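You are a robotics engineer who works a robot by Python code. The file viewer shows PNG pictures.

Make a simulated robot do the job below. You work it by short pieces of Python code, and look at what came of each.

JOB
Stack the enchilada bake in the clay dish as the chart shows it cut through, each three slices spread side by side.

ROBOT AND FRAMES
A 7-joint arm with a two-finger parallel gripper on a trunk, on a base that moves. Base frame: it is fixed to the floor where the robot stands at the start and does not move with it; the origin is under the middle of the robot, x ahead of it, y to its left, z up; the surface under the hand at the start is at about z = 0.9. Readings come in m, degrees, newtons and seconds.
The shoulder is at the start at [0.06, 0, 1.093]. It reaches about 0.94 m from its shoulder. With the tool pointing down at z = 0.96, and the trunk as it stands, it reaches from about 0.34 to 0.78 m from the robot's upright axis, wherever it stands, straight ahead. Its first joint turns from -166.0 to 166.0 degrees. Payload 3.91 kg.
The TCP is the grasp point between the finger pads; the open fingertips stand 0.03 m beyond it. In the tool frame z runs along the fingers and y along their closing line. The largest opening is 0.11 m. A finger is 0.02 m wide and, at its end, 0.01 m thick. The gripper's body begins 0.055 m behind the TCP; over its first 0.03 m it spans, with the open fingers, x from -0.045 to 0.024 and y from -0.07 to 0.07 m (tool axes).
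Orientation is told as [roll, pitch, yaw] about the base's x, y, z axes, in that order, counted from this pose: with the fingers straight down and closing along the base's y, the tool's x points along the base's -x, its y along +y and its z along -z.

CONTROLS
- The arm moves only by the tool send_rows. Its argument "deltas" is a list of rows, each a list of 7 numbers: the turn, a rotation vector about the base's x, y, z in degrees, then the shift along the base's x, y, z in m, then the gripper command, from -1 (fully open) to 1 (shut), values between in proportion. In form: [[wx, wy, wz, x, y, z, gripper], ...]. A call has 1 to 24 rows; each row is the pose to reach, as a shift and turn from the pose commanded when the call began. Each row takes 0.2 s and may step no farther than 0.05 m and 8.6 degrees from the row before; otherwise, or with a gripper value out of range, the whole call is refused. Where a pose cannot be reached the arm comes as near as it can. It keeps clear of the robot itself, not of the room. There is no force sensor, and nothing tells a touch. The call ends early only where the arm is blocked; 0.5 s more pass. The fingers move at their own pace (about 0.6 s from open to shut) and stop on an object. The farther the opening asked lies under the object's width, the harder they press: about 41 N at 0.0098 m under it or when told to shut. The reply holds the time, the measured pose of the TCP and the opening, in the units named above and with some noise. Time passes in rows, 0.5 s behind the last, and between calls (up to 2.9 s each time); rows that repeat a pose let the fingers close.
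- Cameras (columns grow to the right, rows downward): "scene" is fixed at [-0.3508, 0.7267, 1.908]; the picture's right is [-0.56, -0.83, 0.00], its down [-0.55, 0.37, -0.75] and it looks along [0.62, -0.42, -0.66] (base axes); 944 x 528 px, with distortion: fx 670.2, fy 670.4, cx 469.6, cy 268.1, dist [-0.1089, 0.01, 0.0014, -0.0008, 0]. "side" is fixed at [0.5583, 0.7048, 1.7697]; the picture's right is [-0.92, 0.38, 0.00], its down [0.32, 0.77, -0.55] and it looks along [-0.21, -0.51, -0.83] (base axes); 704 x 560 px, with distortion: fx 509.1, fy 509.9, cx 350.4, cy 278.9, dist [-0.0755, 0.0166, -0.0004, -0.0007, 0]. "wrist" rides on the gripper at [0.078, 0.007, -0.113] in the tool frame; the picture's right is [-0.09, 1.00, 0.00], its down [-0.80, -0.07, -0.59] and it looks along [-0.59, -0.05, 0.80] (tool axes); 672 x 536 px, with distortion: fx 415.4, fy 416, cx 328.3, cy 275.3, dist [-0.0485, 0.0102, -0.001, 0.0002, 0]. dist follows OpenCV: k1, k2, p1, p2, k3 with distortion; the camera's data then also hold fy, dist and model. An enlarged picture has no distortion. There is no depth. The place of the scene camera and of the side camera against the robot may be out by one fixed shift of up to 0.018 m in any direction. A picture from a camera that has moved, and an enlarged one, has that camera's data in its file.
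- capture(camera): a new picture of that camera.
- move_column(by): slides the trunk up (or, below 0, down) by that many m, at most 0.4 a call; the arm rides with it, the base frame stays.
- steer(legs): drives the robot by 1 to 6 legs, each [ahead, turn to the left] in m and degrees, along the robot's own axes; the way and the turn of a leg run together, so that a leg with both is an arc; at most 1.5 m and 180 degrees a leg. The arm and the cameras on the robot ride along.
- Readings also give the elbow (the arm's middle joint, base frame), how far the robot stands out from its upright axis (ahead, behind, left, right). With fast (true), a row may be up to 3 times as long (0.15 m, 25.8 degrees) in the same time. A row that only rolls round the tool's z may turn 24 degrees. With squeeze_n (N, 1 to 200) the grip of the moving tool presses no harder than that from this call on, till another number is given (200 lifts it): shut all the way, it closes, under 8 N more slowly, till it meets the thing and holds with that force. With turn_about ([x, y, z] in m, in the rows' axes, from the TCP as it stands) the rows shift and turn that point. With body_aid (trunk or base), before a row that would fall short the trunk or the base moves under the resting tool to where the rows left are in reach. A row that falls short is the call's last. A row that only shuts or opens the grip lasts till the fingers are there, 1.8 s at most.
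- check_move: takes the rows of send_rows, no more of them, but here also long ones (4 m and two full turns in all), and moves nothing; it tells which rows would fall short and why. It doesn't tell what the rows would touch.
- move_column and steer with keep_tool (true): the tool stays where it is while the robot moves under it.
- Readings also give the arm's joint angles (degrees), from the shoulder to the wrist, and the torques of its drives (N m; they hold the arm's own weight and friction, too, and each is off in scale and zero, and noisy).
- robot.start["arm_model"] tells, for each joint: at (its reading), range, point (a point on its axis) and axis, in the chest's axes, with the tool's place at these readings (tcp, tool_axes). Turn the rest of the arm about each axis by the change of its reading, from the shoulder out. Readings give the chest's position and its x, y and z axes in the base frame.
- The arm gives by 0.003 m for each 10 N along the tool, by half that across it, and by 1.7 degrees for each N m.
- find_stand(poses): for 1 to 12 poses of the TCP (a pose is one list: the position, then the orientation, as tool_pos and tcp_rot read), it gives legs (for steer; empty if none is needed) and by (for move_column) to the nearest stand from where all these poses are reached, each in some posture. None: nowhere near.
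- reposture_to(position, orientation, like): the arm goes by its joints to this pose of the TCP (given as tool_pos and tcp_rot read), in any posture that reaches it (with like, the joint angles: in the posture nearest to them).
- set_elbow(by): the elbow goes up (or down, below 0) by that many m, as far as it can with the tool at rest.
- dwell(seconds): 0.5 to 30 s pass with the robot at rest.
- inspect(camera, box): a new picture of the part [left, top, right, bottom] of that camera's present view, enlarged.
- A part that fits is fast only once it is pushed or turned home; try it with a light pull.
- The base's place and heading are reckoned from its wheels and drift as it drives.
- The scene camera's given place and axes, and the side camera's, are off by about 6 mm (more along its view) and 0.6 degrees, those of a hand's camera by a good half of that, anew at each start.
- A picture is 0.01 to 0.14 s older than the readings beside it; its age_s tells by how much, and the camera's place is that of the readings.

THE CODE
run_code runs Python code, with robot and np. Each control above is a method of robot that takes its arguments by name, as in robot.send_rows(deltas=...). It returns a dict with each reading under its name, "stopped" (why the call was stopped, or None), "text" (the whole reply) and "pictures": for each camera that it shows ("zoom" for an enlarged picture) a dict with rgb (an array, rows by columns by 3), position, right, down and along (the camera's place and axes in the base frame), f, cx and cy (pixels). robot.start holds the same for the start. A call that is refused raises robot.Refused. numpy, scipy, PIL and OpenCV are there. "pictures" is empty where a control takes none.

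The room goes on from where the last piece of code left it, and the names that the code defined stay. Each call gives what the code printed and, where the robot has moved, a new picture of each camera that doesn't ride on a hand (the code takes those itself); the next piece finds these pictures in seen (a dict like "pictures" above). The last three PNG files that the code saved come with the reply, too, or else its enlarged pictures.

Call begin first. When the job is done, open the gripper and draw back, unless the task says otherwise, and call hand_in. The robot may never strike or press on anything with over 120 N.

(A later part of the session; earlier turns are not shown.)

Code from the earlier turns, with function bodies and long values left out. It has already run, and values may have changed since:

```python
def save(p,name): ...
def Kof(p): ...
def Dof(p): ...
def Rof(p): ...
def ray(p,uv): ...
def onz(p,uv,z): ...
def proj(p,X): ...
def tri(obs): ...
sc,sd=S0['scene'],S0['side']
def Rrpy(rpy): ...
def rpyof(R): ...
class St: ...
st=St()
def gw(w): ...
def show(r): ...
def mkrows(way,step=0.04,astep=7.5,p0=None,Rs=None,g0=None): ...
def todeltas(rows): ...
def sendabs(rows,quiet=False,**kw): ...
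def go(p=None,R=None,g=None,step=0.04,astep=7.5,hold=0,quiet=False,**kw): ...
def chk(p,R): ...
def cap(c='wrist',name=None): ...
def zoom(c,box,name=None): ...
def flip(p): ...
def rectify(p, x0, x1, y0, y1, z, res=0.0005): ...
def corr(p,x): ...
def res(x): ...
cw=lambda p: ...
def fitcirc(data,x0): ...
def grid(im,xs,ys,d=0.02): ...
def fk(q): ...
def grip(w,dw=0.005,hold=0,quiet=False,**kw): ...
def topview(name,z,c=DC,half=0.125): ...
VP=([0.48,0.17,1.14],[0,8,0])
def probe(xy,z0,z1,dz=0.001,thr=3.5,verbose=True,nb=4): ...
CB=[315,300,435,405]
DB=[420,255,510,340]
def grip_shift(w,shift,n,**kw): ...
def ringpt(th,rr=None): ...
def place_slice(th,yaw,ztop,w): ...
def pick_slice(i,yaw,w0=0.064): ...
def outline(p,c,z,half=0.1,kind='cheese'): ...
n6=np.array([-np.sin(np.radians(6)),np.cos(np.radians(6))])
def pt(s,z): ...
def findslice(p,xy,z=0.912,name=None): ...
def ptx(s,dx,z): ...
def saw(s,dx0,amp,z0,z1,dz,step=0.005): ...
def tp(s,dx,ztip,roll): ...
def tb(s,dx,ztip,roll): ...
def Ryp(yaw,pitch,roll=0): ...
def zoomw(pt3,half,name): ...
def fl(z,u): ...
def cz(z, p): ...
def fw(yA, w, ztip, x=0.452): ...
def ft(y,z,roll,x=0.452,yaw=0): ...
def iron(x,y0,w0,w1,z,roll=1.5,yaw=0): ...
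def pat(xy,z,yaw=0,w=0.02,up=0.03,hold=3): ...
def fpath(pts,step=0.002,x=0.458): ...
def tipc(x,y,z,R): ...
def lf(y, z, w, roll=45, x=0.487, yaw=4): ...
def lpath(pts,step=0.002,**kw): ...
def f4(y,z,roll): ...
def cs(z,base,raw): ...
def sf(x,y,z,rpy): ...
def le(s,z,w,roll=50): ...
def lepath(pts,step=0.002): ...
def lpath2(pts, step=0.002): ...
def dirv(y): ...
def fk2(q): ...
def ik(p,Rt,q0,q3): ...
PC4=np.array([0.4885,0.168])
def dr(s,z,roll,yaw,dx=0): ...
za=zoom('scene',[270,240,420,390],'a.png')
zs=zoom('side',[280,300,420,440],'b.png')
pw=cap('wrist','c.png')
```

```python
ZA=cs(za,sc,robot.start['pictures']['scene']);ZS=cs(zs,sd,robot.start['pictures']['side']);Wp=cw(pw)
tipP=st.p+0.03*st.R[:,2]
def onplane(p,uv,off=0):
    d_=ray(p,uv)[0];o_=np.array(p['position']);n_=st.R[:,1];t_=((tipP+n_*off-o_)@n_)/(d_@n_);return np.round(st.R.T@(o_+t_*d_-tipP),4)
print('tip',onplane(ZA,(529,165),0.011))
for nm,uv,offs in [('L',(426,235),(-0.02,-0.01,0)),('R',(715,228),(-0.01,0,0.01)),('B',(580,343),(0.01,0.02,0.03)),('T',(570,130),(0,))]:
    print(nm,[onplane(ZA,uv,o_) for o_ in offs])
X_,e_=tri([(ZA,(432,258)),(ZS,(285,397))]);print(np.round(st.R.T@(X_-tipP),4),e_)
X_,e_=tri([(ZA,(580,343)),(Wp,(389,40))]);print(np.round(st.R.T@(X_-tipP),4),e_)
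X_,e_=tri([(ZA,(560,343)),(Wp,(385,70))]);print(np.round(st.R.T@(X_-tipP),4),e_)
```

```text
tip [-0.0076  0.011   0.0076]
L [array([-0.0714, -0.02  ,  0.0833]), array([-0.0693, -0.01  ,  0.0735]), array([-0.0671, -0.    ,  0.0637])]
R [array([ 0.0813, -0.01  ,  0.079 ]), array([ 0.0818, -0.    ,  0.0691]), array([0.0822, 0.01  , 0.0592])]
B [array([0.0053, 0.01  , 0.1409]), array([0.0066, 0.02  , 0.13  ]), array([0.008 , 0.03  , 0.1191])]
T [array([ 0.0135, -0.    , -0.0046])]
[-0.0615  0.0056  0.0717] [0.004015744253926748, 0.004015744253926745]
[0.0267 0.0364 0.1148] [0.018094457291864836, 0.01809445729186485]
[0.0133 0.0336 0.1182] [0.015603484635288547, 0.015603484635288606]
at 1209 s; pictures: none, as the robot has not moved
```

```python
YD=10;DX=0.0135
sendabs(mkrows([ft(0.30,1.13,0,x=0.47,yaw=35),dr(0.052,1.13,0,YD,DX)],step=0.015,astep=4))
sendabs(mkrows([dr(0.052,1.075,0,YD,DX)],step=0.01),quiet=True)
cap('wrist','a.png')
sendabs(mkrows([dr(0.052,1.058,0,YD,DX),dr(0.040,1.048,4,YD,DX),dr(0.02,1.036,12,YD,DX)],step=0.004,astep=2))
zoom('scene',[400,220,540,350],'b.png');cap('wrist','c.png');print(st.last['elbow'])
```

```text
t 1212.8 pos [0.4921, 0.2204, 1.159] rot [0.1, -0.2, 10.3] w 0.0019 q [-80.3, 49.5, -92.3, 94.0, -130.4, -89.1, 155.6] stop None
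t 1219.0 pos [0.4998, 0.1835, 1.064] rot [11.8, 0.1, 10.1] w 0.0018 q [-71.9, 49.1, -82.0, 106.5, -119.0, -80.5, 141.9] stop None
[0.1867, 0.2622, 1.3418]
at 1220 s; pictures: scene, side, a.png, b.png, c.png
```

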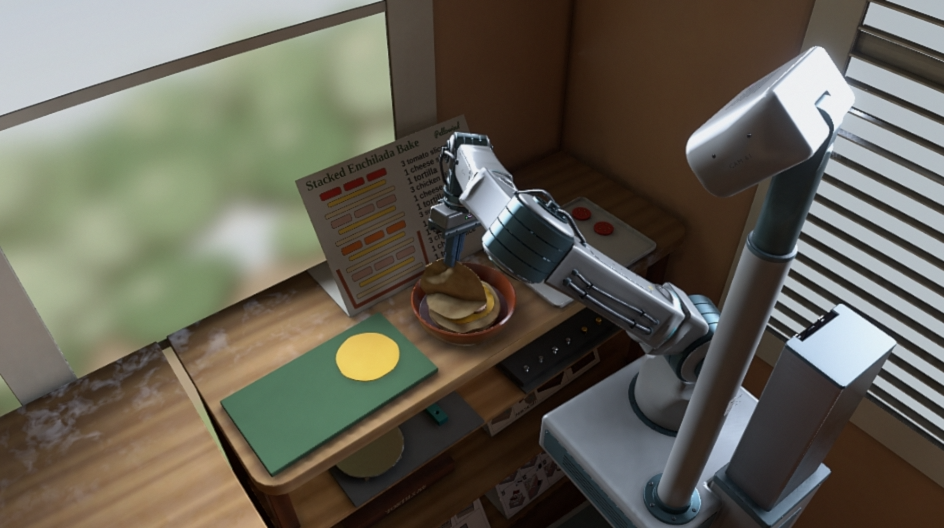

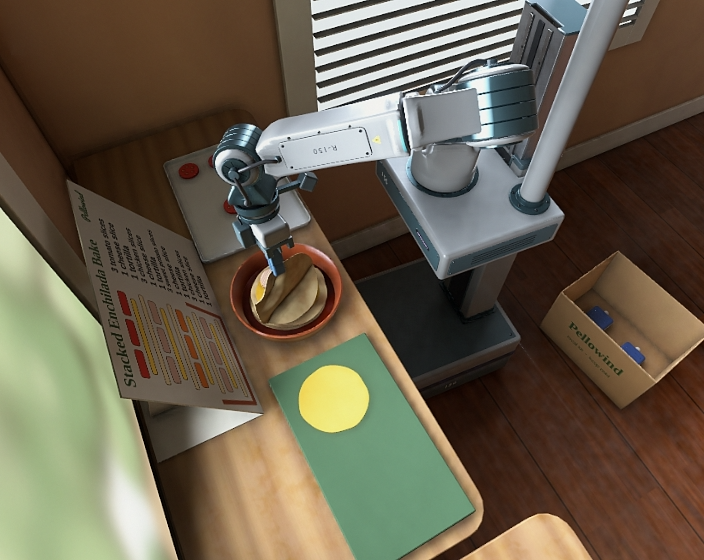

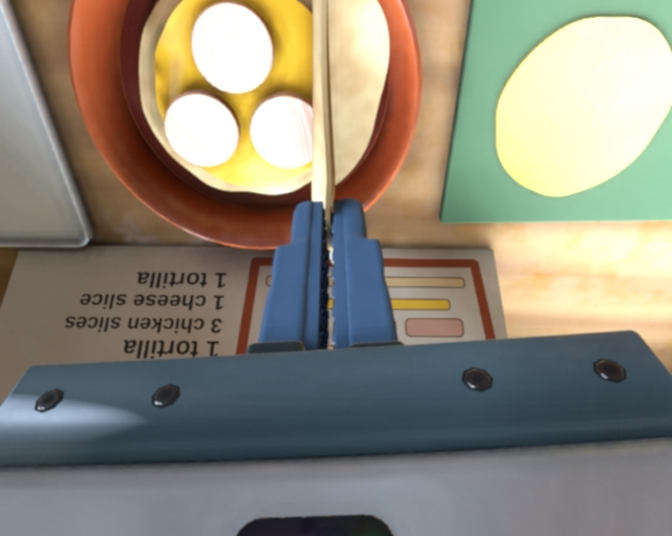

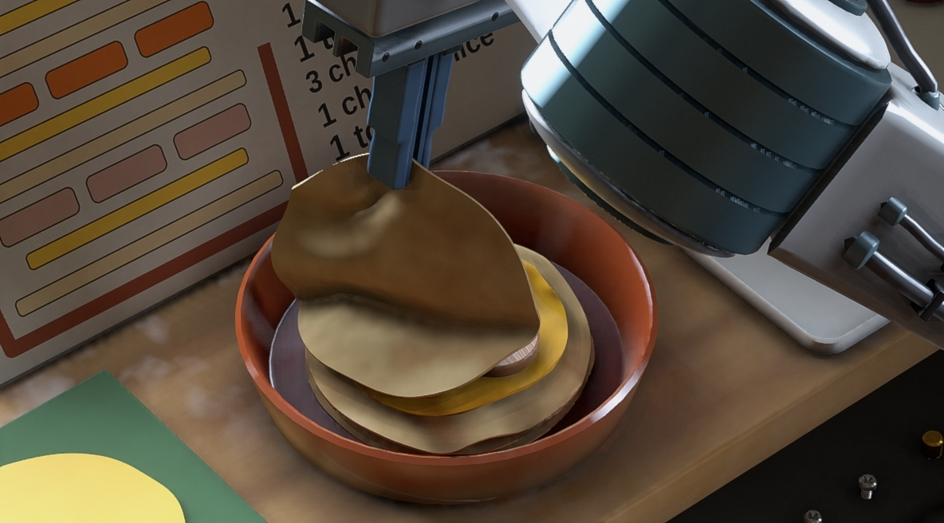

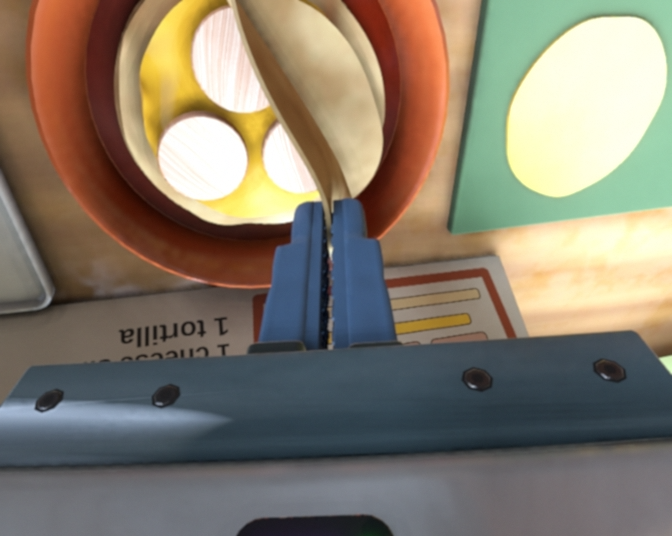

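```python
sendabs(mkrows([dr(-0.002,1.018,22,YD,DX),dr(-0.025,0.998,32,YD,DX)],step=0.004,astep=2))
zoom('side',[230,225,350,340],'a.png')
sendabs(mkrows([dr(-0.045,0.976,40,YD,DX),dr(-0.053,0.965,44,YD,DX)],step=0.004,astep=2))
zoom('side',[230,235,350,340],'b.png');zoom('scene',[400,240,540,350],'c.png');print(st.last['elbow'])
```

```text
t 1223.6 pos [0.5094, 0.1291, 1.0227] rot [31.9, 0.1, 10.2] w 0.0018 q [-51.7, 46.9, -68.8, 110.3, -108.9, -86.6, 124.5] stop None
t 1226.6 pos [0.5173, 0.097, 0.9851] rot [44.0, 0.0, 10.2] w 0.0018 q [-37.5, 51.0, -59.2, 109.6, -103.8, -93.7, 114.3] stop None
[0.3238, 0.1623, 1.3235]
at 1227 s; pictures: scene, side, a.png, b.png, c.png
```

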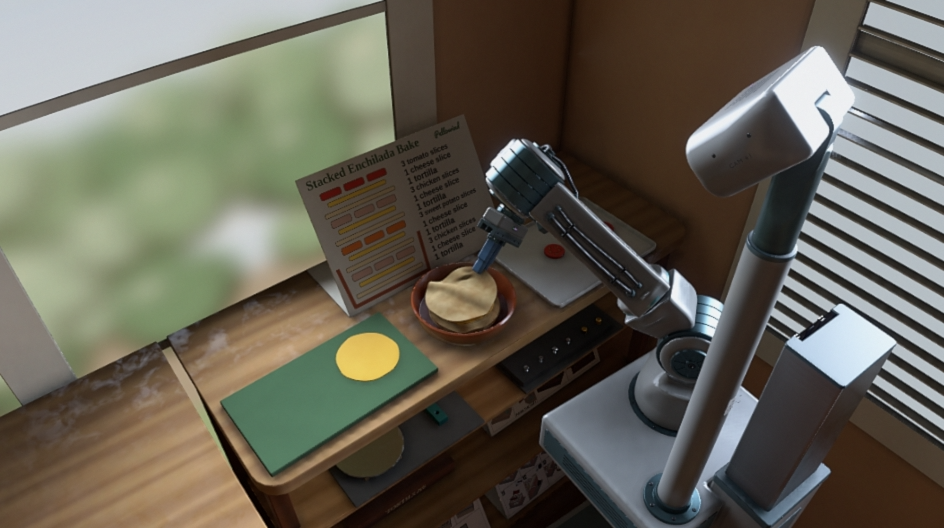

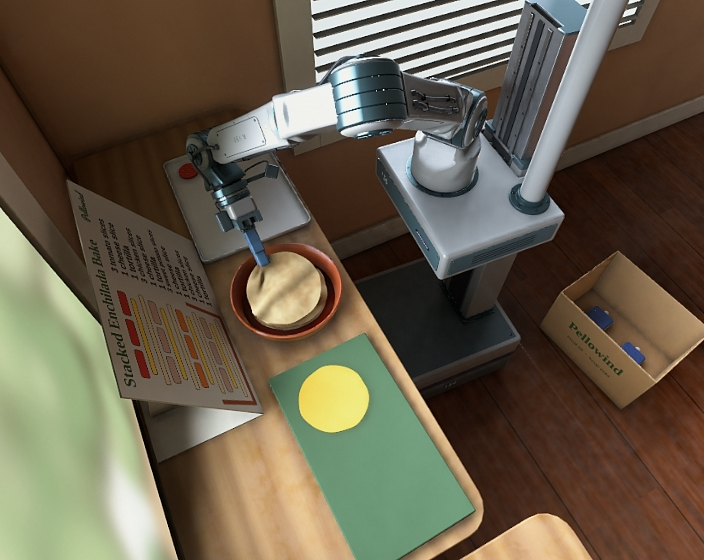

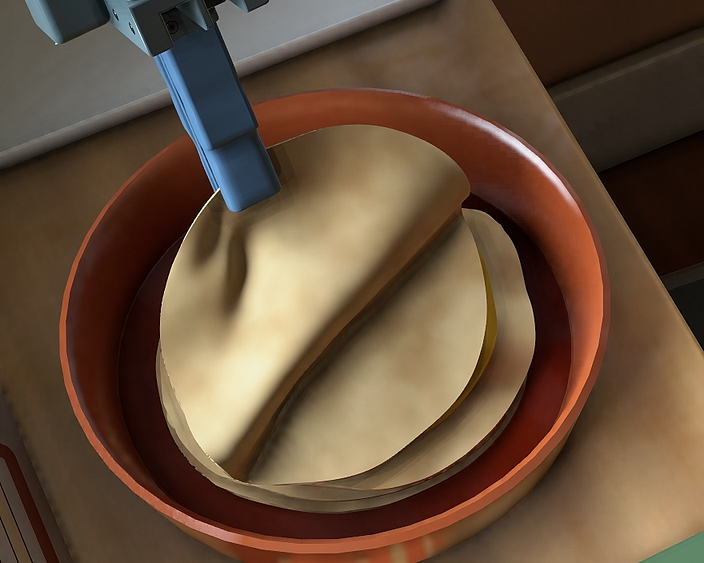

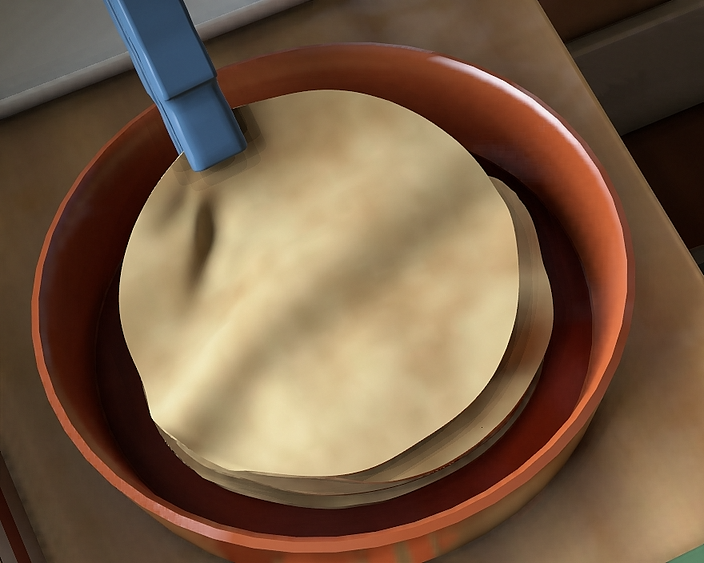

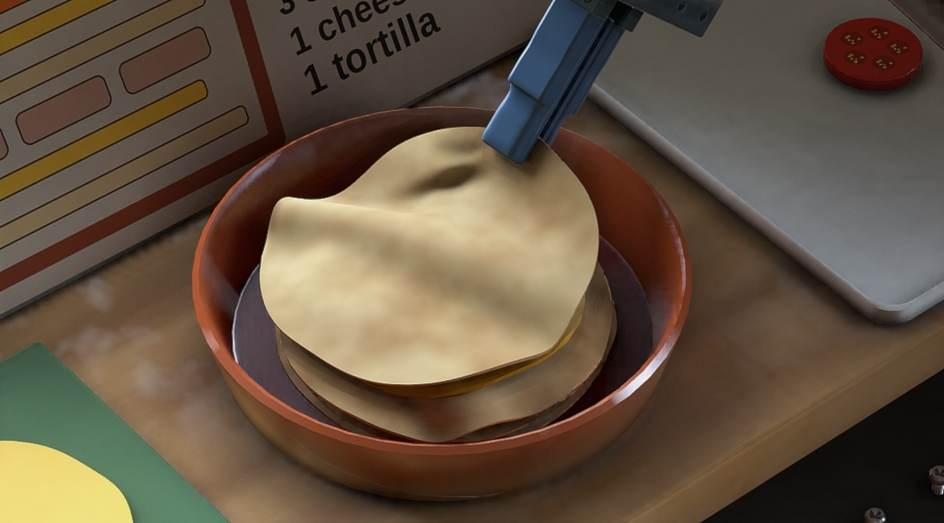

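```python
zs=zoom('side',[230,235,350,340]);ZS=cs(zs,sd,robot.start['pictures']['side'])
def circ(P):
    A=np.c_[2*P[:,:2],np.ones(len(P))];s_=np.linalg.lstsq(A,(P[:,:2]**2).sum(1),rcond=None)[0];return s_[:2],np.sqrt(s_[2]+s_[0]**2+s_[1]**2)
P4=np.array([onz(ZS,q,z) for q,z in [((519,260),0.948),((500,355),0.946),((440,425),0.944),((370,468),0.943),((270,474),0.944),((205,458),0.947),((150,410),0.955),((120,300),0.955),((140,215),0.96),((330,90),0.965),((440,120),0.96),((495,185),0.953)]])
print(circ(P4))
rim=np.array([onz(ZS,q,0.95) for q in [(32,320),(633,260),(340,43),(330,550),(110,140),(560,120),(570,440),(110,490)]]);print(circ(rim))
```

```text
(array([0.477 , 0.1737]), np.float64(0.07332588027533363))
(array([0.4723, 0.1749]), np.float64(0.10734249332326662))
at 1227 s; pictures: 1587_zoom.png
```

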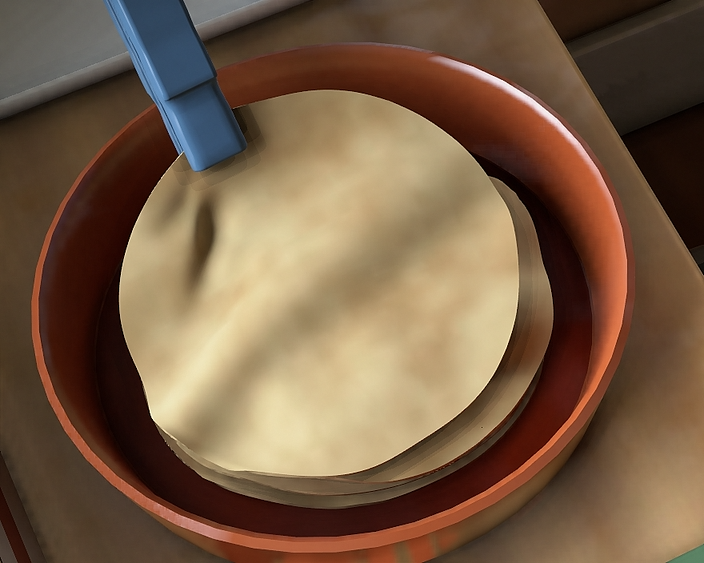

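```python
sendabs(mkrows([dr(-0.057,0.958,45,YD,0.008)],step=0.002,astep=2))
grip(0.009,dw=0.004,hold=1)
sendabs(mkrows([dr(-0.075,0.971,45,YD,0.008),dr(-0.09,1.0,40,YD,0.008),dr(-0.08,1.04,20,YD,0.0)],step=0.008,astep=5))
zoom('side',[230,235,350,340],'b.png');zoom('scene',[400,240,540,350],'c.png')
```

```text
t 1228.3 pos [0.5104, 0.092, 0.9793] rot [44.6, 0.0, 10.0] w 0.0018 q [-36.5, 51.4, -58.6, 110.5, -103.7, -93.8, 112.6] stop None
t 1229.2 pos [0.5105, 0.0924, 0.9791] rot [44.9, 0.1, 10.1] w 0.0094 q [-36.3, 51.5, -58.4, 110.4, -103.7, -93.9, 112.5] stop None
  tq [-0.65, -16.42, -5.65, -4.01, 0.26, -0.69, 0.06]
t 1232.8 pos [0.5045, 0.0796, 1.0687] rot [20.0, -0.1, 10.0] w 0.0094 q [-56.4, 45.1, -79.7, 109.2, -119.2, -85.2, 126.6] stop None
at 1233 s; pictures: scene, side, b.png, c.png
```

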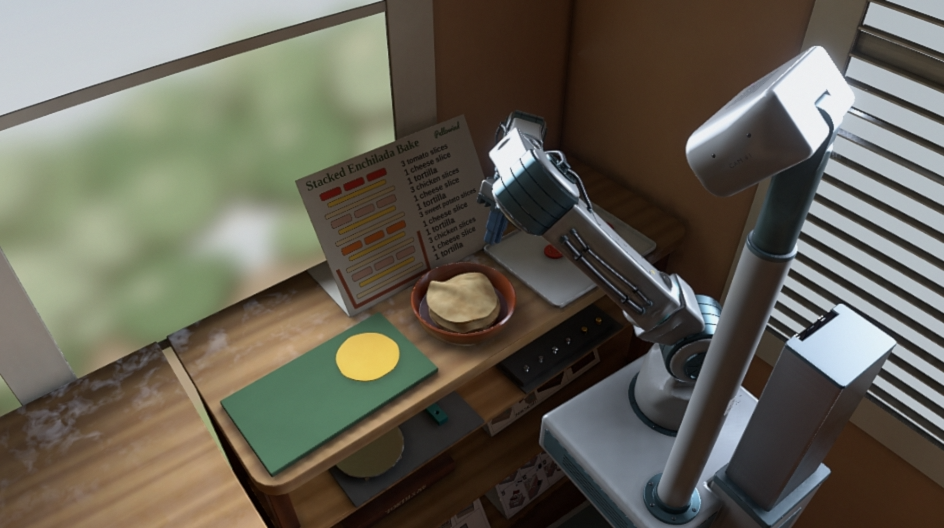

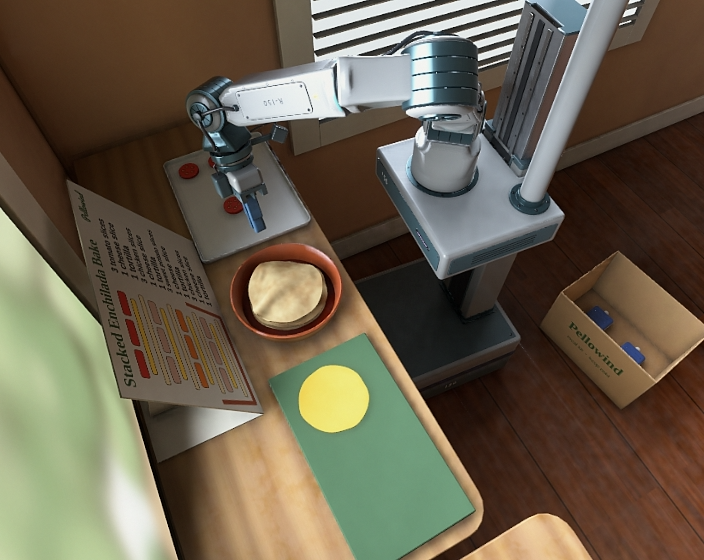

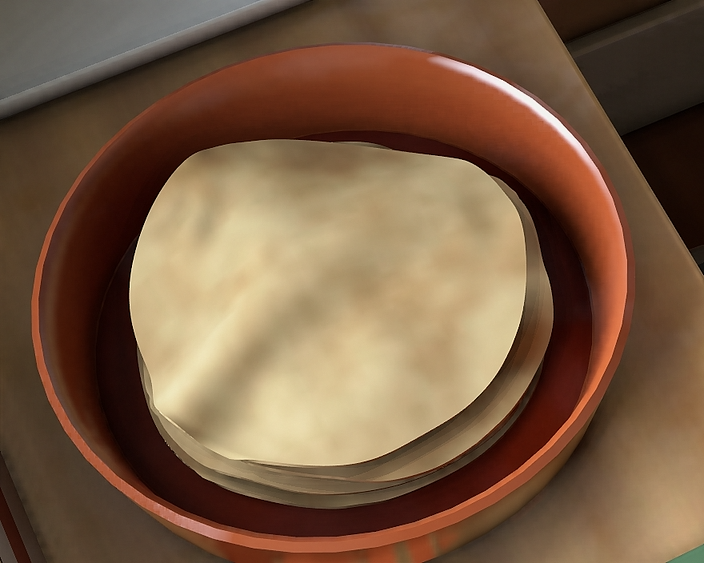

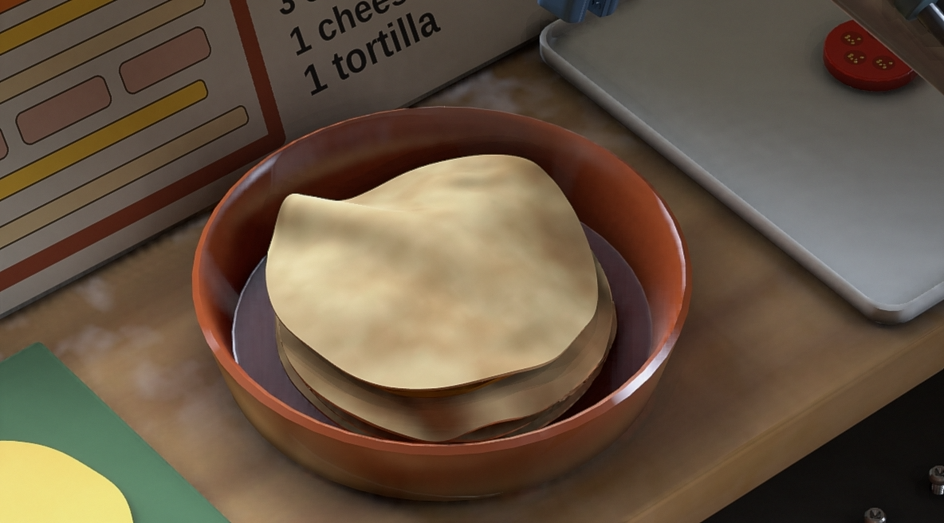

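```python
go([0.42,0.12,1.20],[5,0,15],step=0.03)
Pq=np.array([0.42,0.14,1.20]);Rq=Rrpy([0,0,0])
like,_=ik(Pq,Rq,[-20,10,0,100,0,70,20],0);print(like)
r=robot.reposture_to(position=Pq.tolist(),orientation=[0,0,0],like=like.tolist());print(r['joint angles'],r['stopped'])
st.p=Pq.copy();st.R=Rq.copy();st.last=r
go(*VP,g=-1)
p=topview('a.png',0.947)
zoom('scene',DB,'b.png')
```

```text
t 1234.6 pos [0.4211, 0.1196, 1.2001] rot [4.8, -0.1, 14.9] w 0.0094 q [-88.4, 41.9, -108.5, 108.4, -137.0, -91.2, 137.7] stop None
[-21.   1.  -0. 107.  -0.  72.  21.]
[-27.7, 0.7, -6.3, 107.3, -0.1, 72.1, 21.6] None
t 1242.6 pos [0.4808, 0.1704, 1.141] rot [0.0, 7.8, -0.2] w 0.1102 q [-25.8, 16.7, -6.3, 97.3, 4.7, 73.6, 18.3] stop None
at 1243 s; pictures: scene, side, a.png, b.png
```

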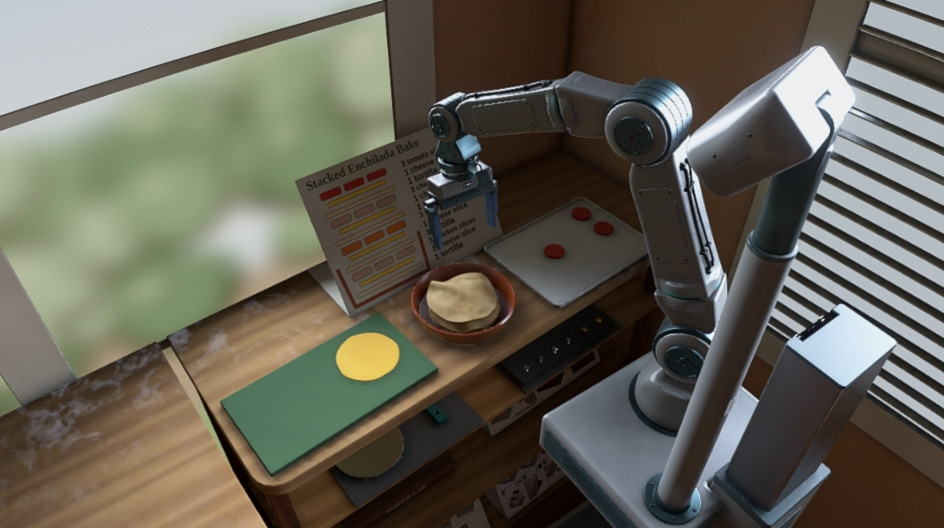

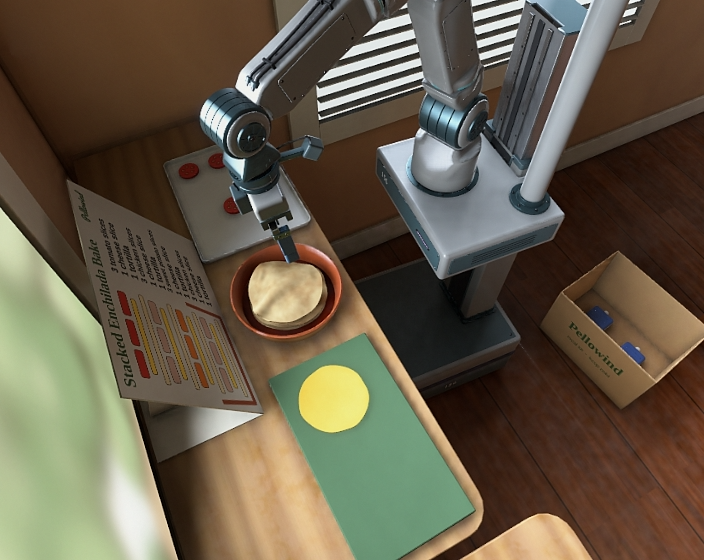

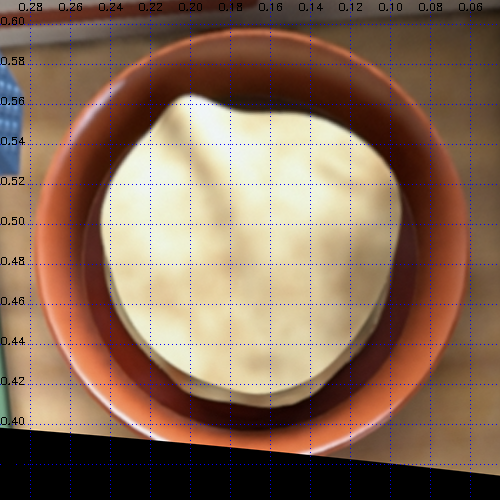

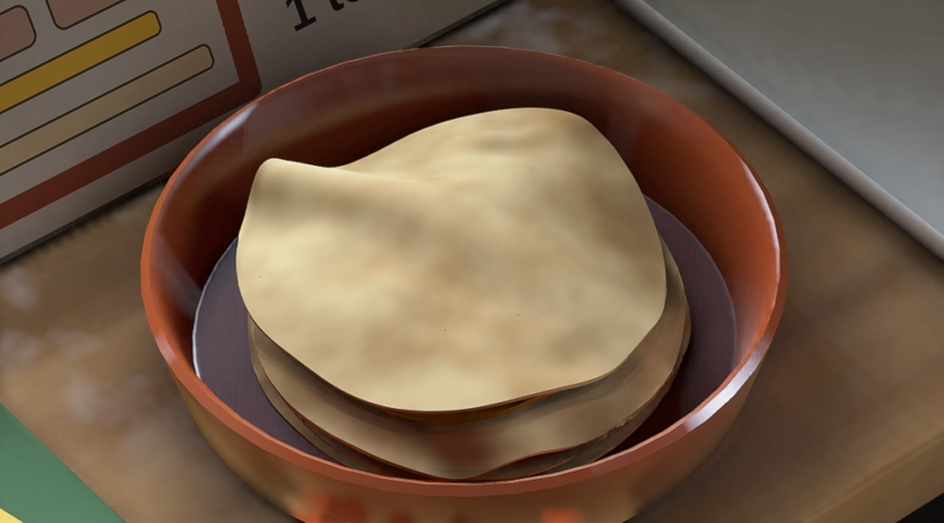

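```python
Rr=Rrpy([5,0,112])
c=np.array([0.5265,0.191])
go([*c,1.02],Rr,g=gw(0.036),quiet=True)
print(np.round(st.p+0.03*Rr[:,2]+0.023*Rr[:,1],4),np.round(st.p+0.03*Rr[:,2]-0.023*Rr[:,1],4))
go([*c,0.984],step=0.008,quiet=True)
o=probe(c,0.981,0.970,thr=1.8)
go(hold=3,quiet=True)
zoom('scene',DB,'a.png')
go([*c,1.0],step=0.005,quiet=True)
zoom('scene',DB,'b.png')
```

```text
[0.5028 0.1814 0.9921] [0.5453 0.1986 0.9881]
0.9810 0.3mm -0.0N | 0.9800 -0.8mm -0.8N | 0.9790 0.1mm -0.1N | 0.9780 -0.1mm -0.6N | 0.9770 0.1mm 0.6N | 0.9760 -0.3mm -0.3N | 0.9750 -0.4mm 0.3N | 0.9740 -0.4mm 0.3N | 0.9730 0.1mm 0.7N | 0.9720 0.7mm 0.8N | 0.9710 2.3mm 3.3N
at 1256 s; pictures: scene, side, a.png, b.png
```

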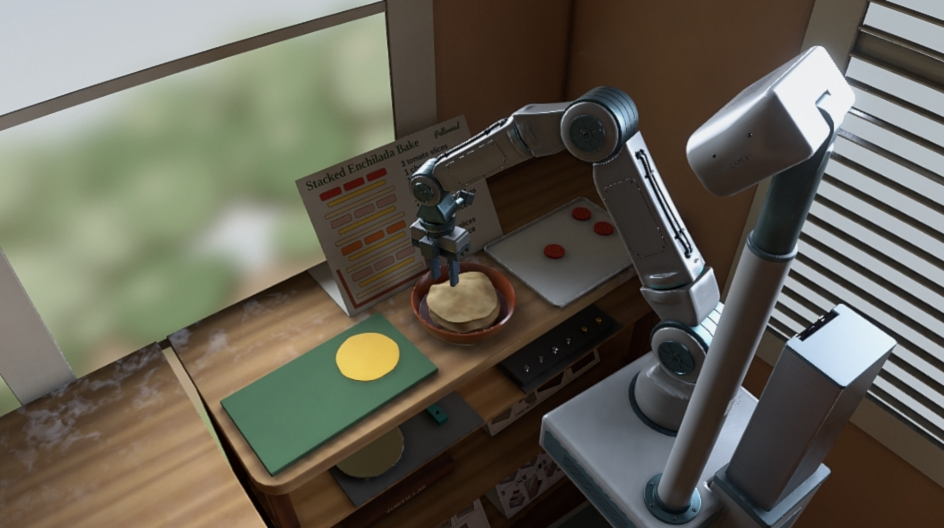

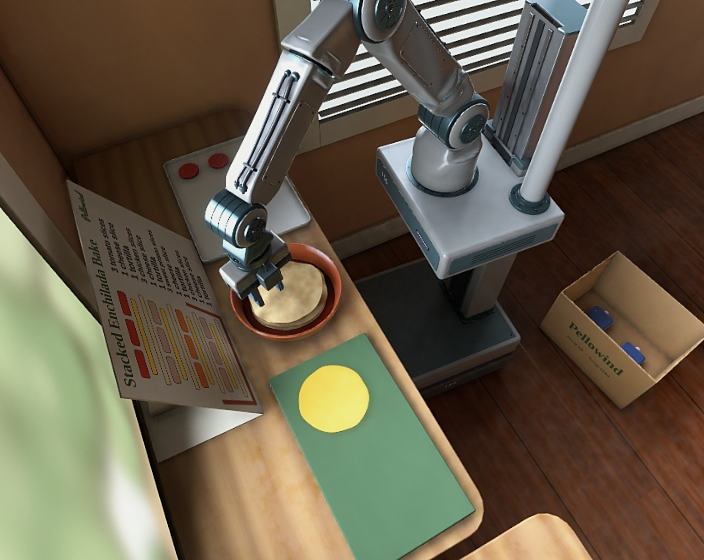

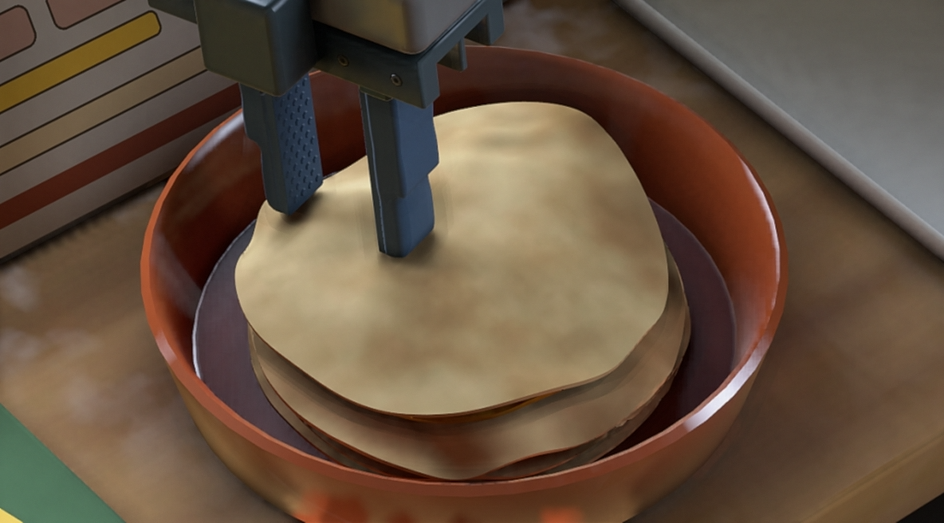

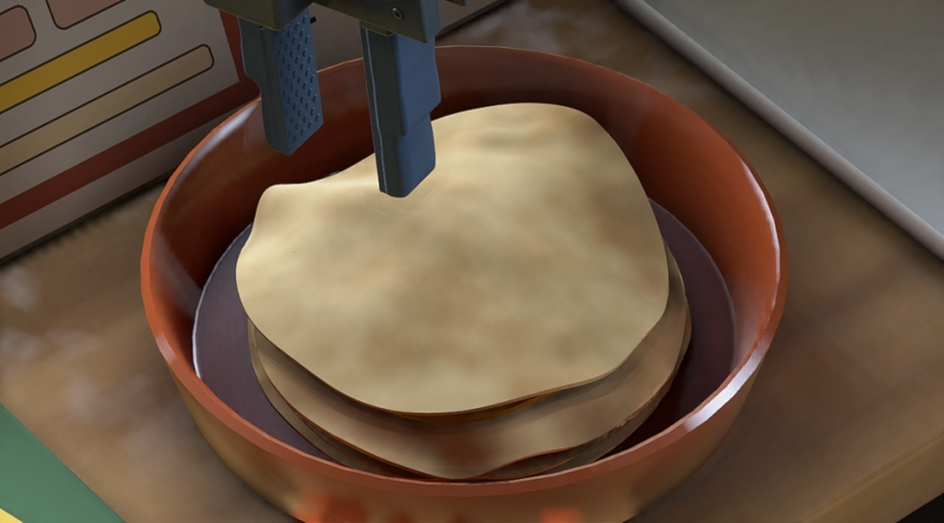

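```python
Rr=Rrpy([5,0,25])
c=np.array([0.514,0.123])
go([0.52,0.17,1.02],quiet=True)
go([*c,1.02],Rr,g=gw(0.030),quiet=True)
go([*c,0.983],step=0.008,quiet=True)
o=probe(c,0.980,0.970,thr=1.8)
go(hold=3,quiet=True)
go([*c,1.0],step=0.005,quiet=True)
zoom('scene',DB,'a.png')
go([0.49,0.2,1.08],[0,0,6],quiet=True)
go([0.468,0.396,1.08],[0,8,0],g=-1)
p=cap('wrist');P=outline(p,(0.485,0.394),0.9145)
a,xs,ys=rectify(cw(p),0.33,0.58,0.29,0.50,0.9135);save(grid(a,xs,ys),'b.png')
zoom('scene',DB,'c.png')
```

```text
0.9800 -1.5mm -0.0N | 0.9790 -0.9mm 0.2N | 0.9780 -0.7mm -0.5N | 0.9770 -0.5mm -0.3N | 0.9760 0.9mm -0.5N | 0.9750 1.4mm 0.5N | 0.9740 -0.6mm 0.3N | 0.9730 1.5mm 0.3N | 0.9720 2.1mm 1.5N | 0.9710 2.4mm 2.9N
t 1271.9 pos [0.468, 0.3978, 1.0811] rot [-0.1, 7.8, 0.1] w 0.11 q [-44.8, 35.8, -3.9, 76.9, 7.7, 73.5, 38.8] stop None
x 0.42000000000001814 0.5465000000000042 y 0.33549999999999985 0.46049999999999996 centroid [0.482  0.3986]
at 1272 s; pictures: scene, side, a.png, b.png, c.png
```

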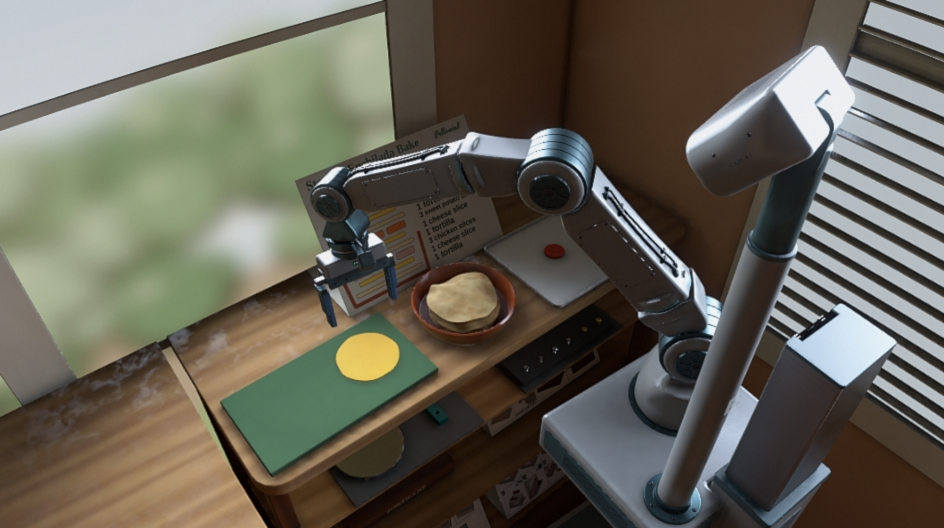

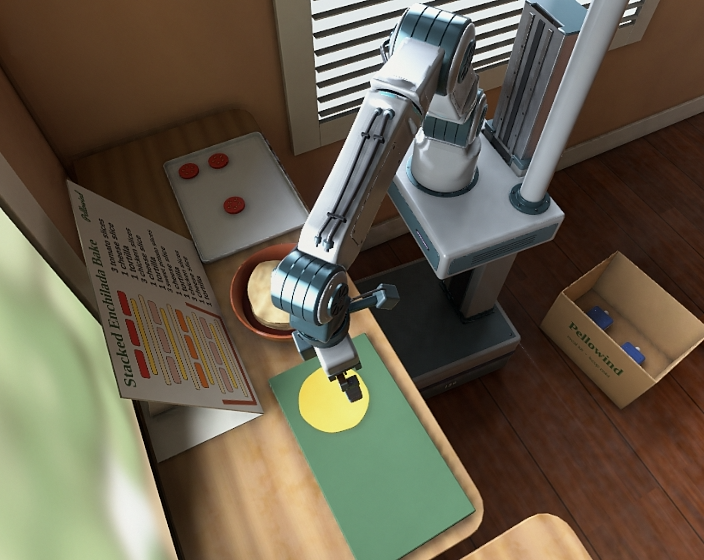

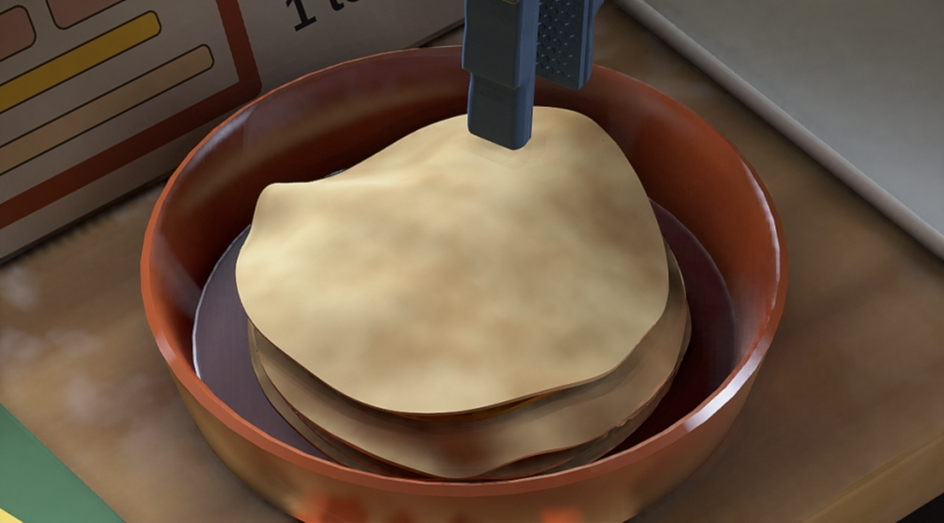

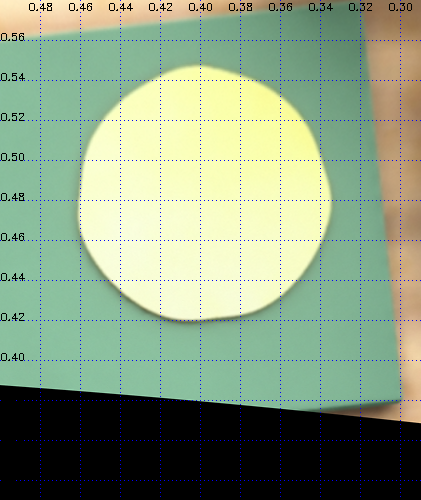

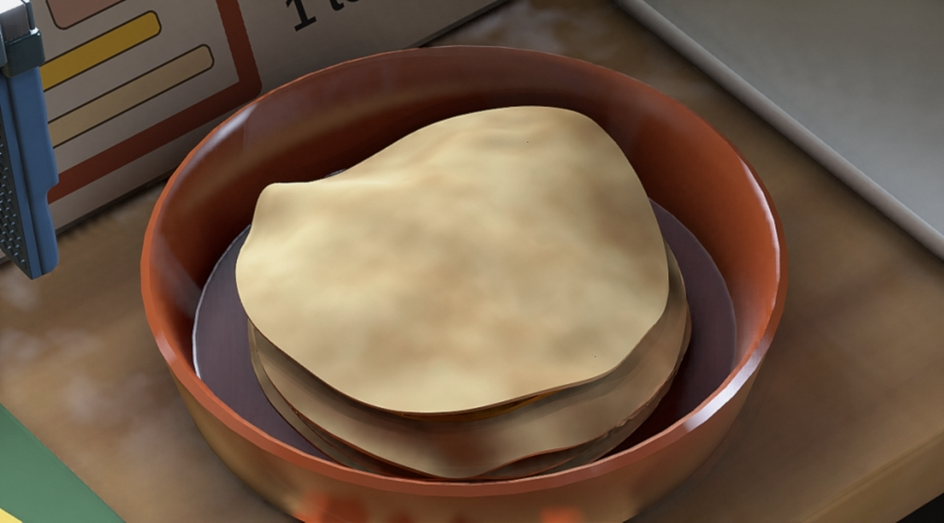

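```python
cc=np.array([0.482,0.398])+n6*0.012
go([*cc,1.0],[0,0,6],g=gw(0.078),squeeze_n=200,quiet=True)
go([*cc,0.954],step=0.015,quiet=True)
o=probe(cc,0.951,0.939,thr=5.5)
zoom('scene',CB,'a.png')
grip(0.054,dw=0.004)
zoom('scene',CB,'b.png');cap('wrist','c.png')
```

```text
0.9510 -0.6mm -0.0N | 0.9500 -0.4mm 0.0N | 0.9490 -0.5mm -0.2N | 0.9480 -0.8mm -0.0N | 0.9470 1.0mm -0.3N | 0.9460 1.0mm -0.0N | 0.9450 1.1mm 0.8N | 0.9440 0.7mm 0.4N | 0.9430 1.6mm 2.7N | 0.9420 2.5mm 4.7N | 0.9410 3.4mm 6.3N
t 1281.5 pos [0.4813, 0.4093, 0.9444] rot [-0.1, -0.1, 6.0] w 0.0542 q [-46.7, 44.6, -3.8, 84.9, 3.4, 50.6, 35.8] stop None
  tq [-0.88, -16.87, -0.24, -5.18, 0.01, 0.06, 0.07]
at 1282 s; pictures: scene, side, a.png, b.png, c.png
```

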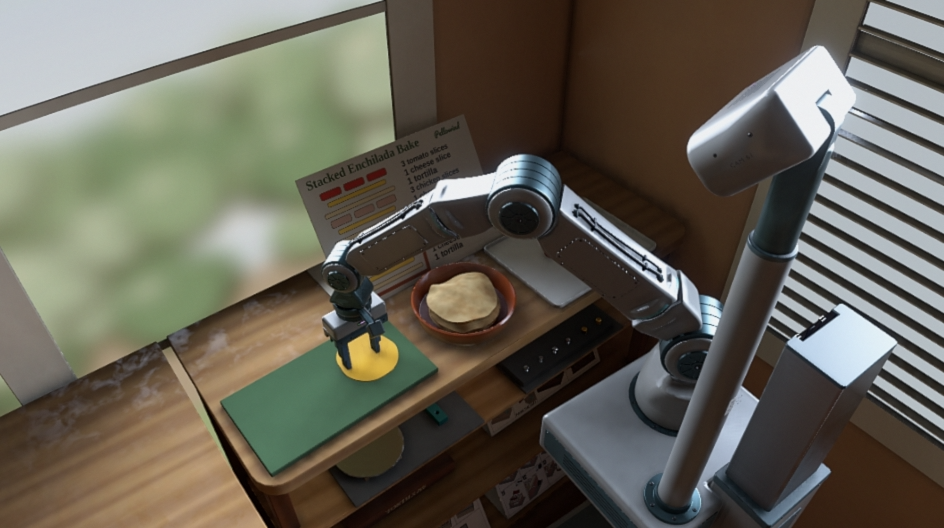

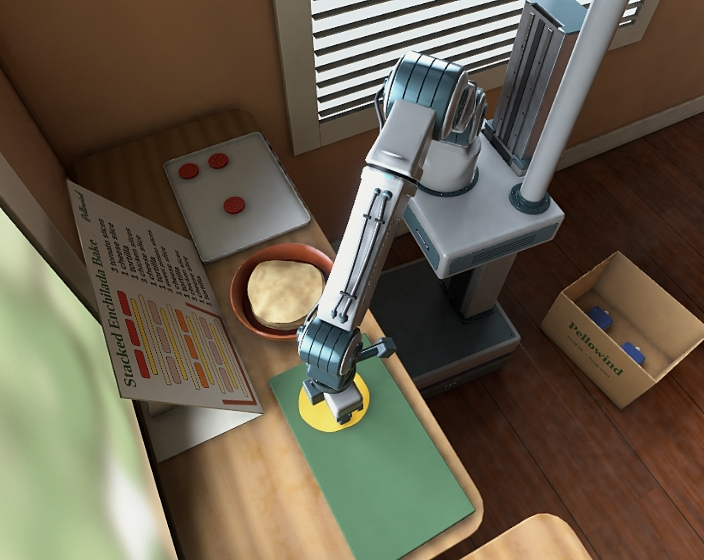

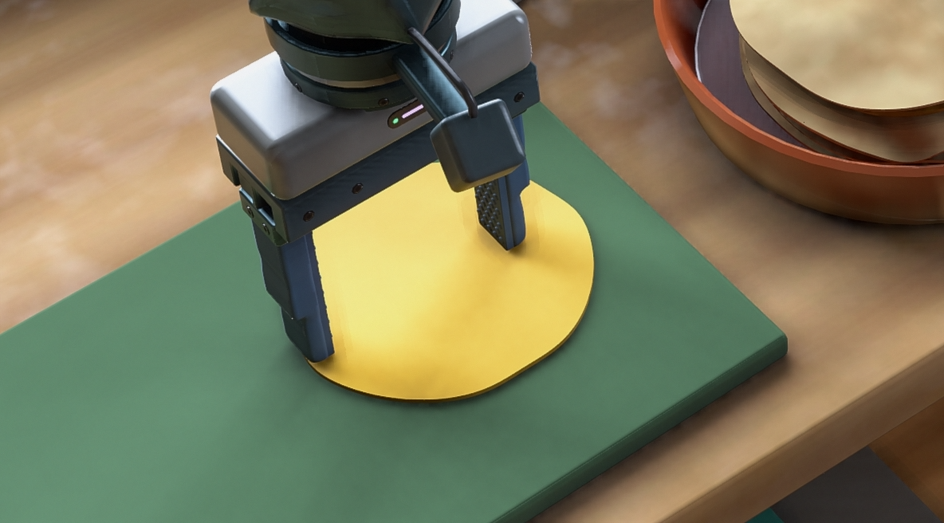

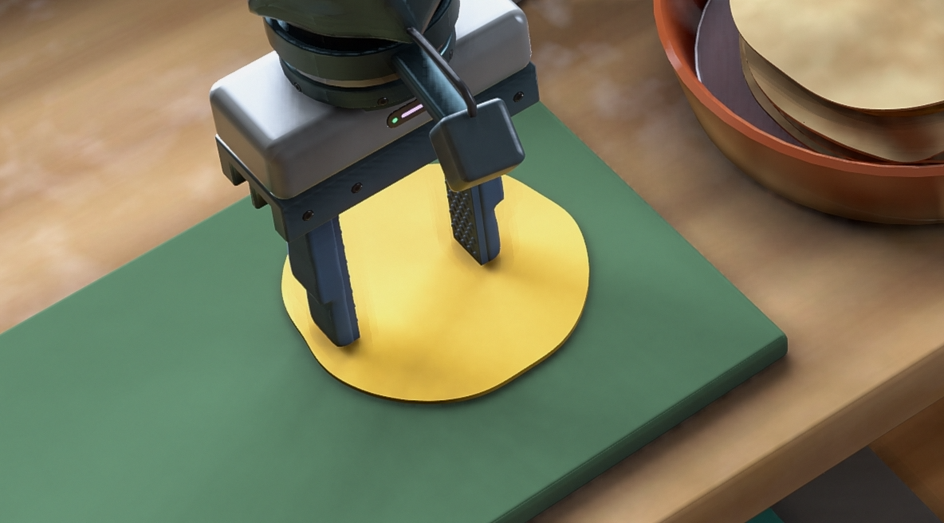

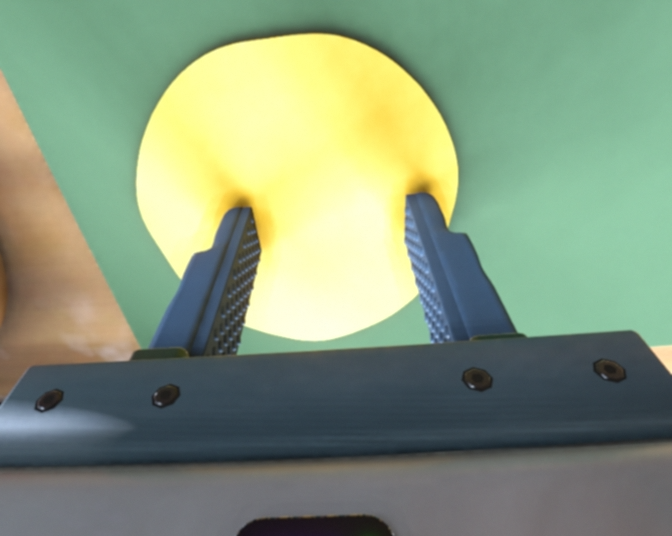

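```python
go([*cc,0.958],step=0.004,quiet=True)
zoom('scene',CB,'a.png')
go([0.468,0.396,1.06],[0,8,0],g=-1,quiet=True)
p=cap('wrist');P=outline(p,(0.485,0.394),0.9145)
```

```text
x 0.4185000000000183 0.5455000000000043 y 0.33499999999999985 0.46049999999999996 centroid [0.4811 0.3983]
at 1284 s; pictures: scene, side, a.png
```

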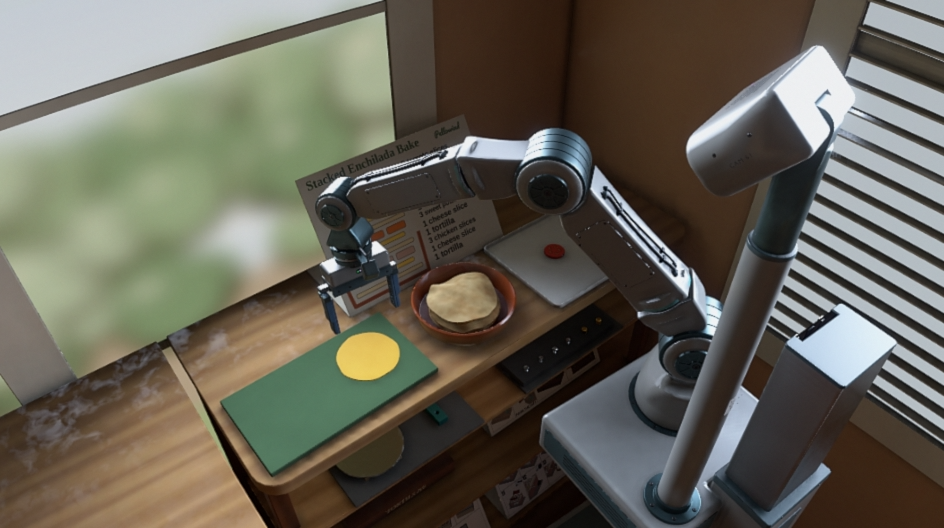

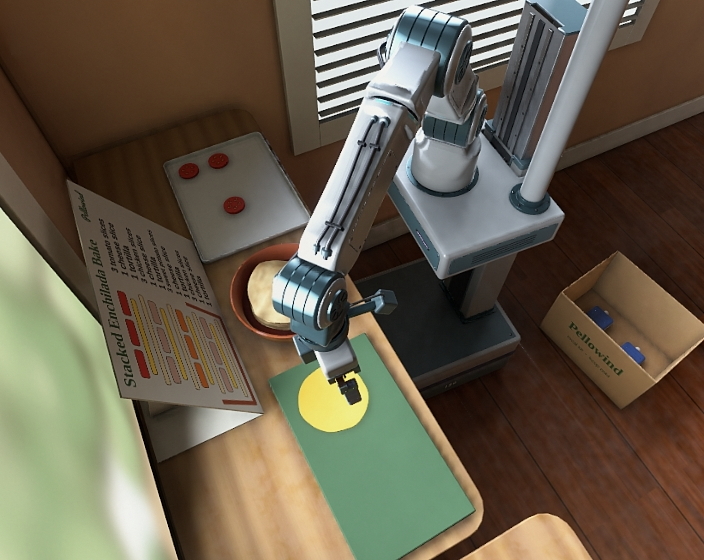

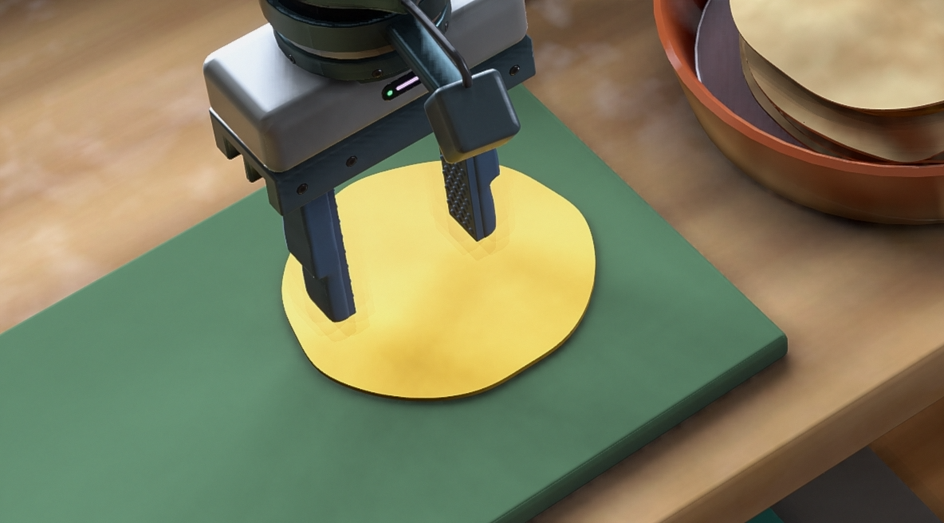

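```python
cc=np.array([0.4815,0.398])+n6*0.0125
go([*cc,1.0],[0,0,6],g=gw(0.080),quiet=True)
go([*cc,0.954],step=0.015,quiet=True)
o=probe(cc,0.951,0.936,thr=11.0)
grip(0.068,dw=0.004)
zoom('scene',CB,'a.png');cap('wrist','b.png')
```

```text
0.9510 0.6mm -0.0N | 0.9500 1.6mm -0.1N | 0.9490 0.1mm 0.0N | 0.9480 -0.2mm -0.6N | 0.9470 1.0mm -1.4N | 0.9460 0.2mm 0.0N | 0.9450 0.3mm -0.2N | 0.9440 -0.3mm -0.5N | 0.9430 0.7mm 1.9N | 0.9420 1.5mm 5.7N | 0.9410 2.5mm 5.1N | 0.9400 3.5mm 7.8N | 0.9390 4.4mm 9.9N | 0.9380 5.4mm 11.8N
t 1292.7 pos [0.481, 0.4098, 0.9434] rot [-0.2, 0.2, 5.8] w 0.0682 q [-46.2, 44.8, -3.1, 84.6, 2.9, 50.8, 36.4] stop None
  tq [-0.92, -13.42, -0.08, -4.34, 0.05, -0.15, 0.12]
at 1293 s; pictures: scene, side, a.png, b.png
```

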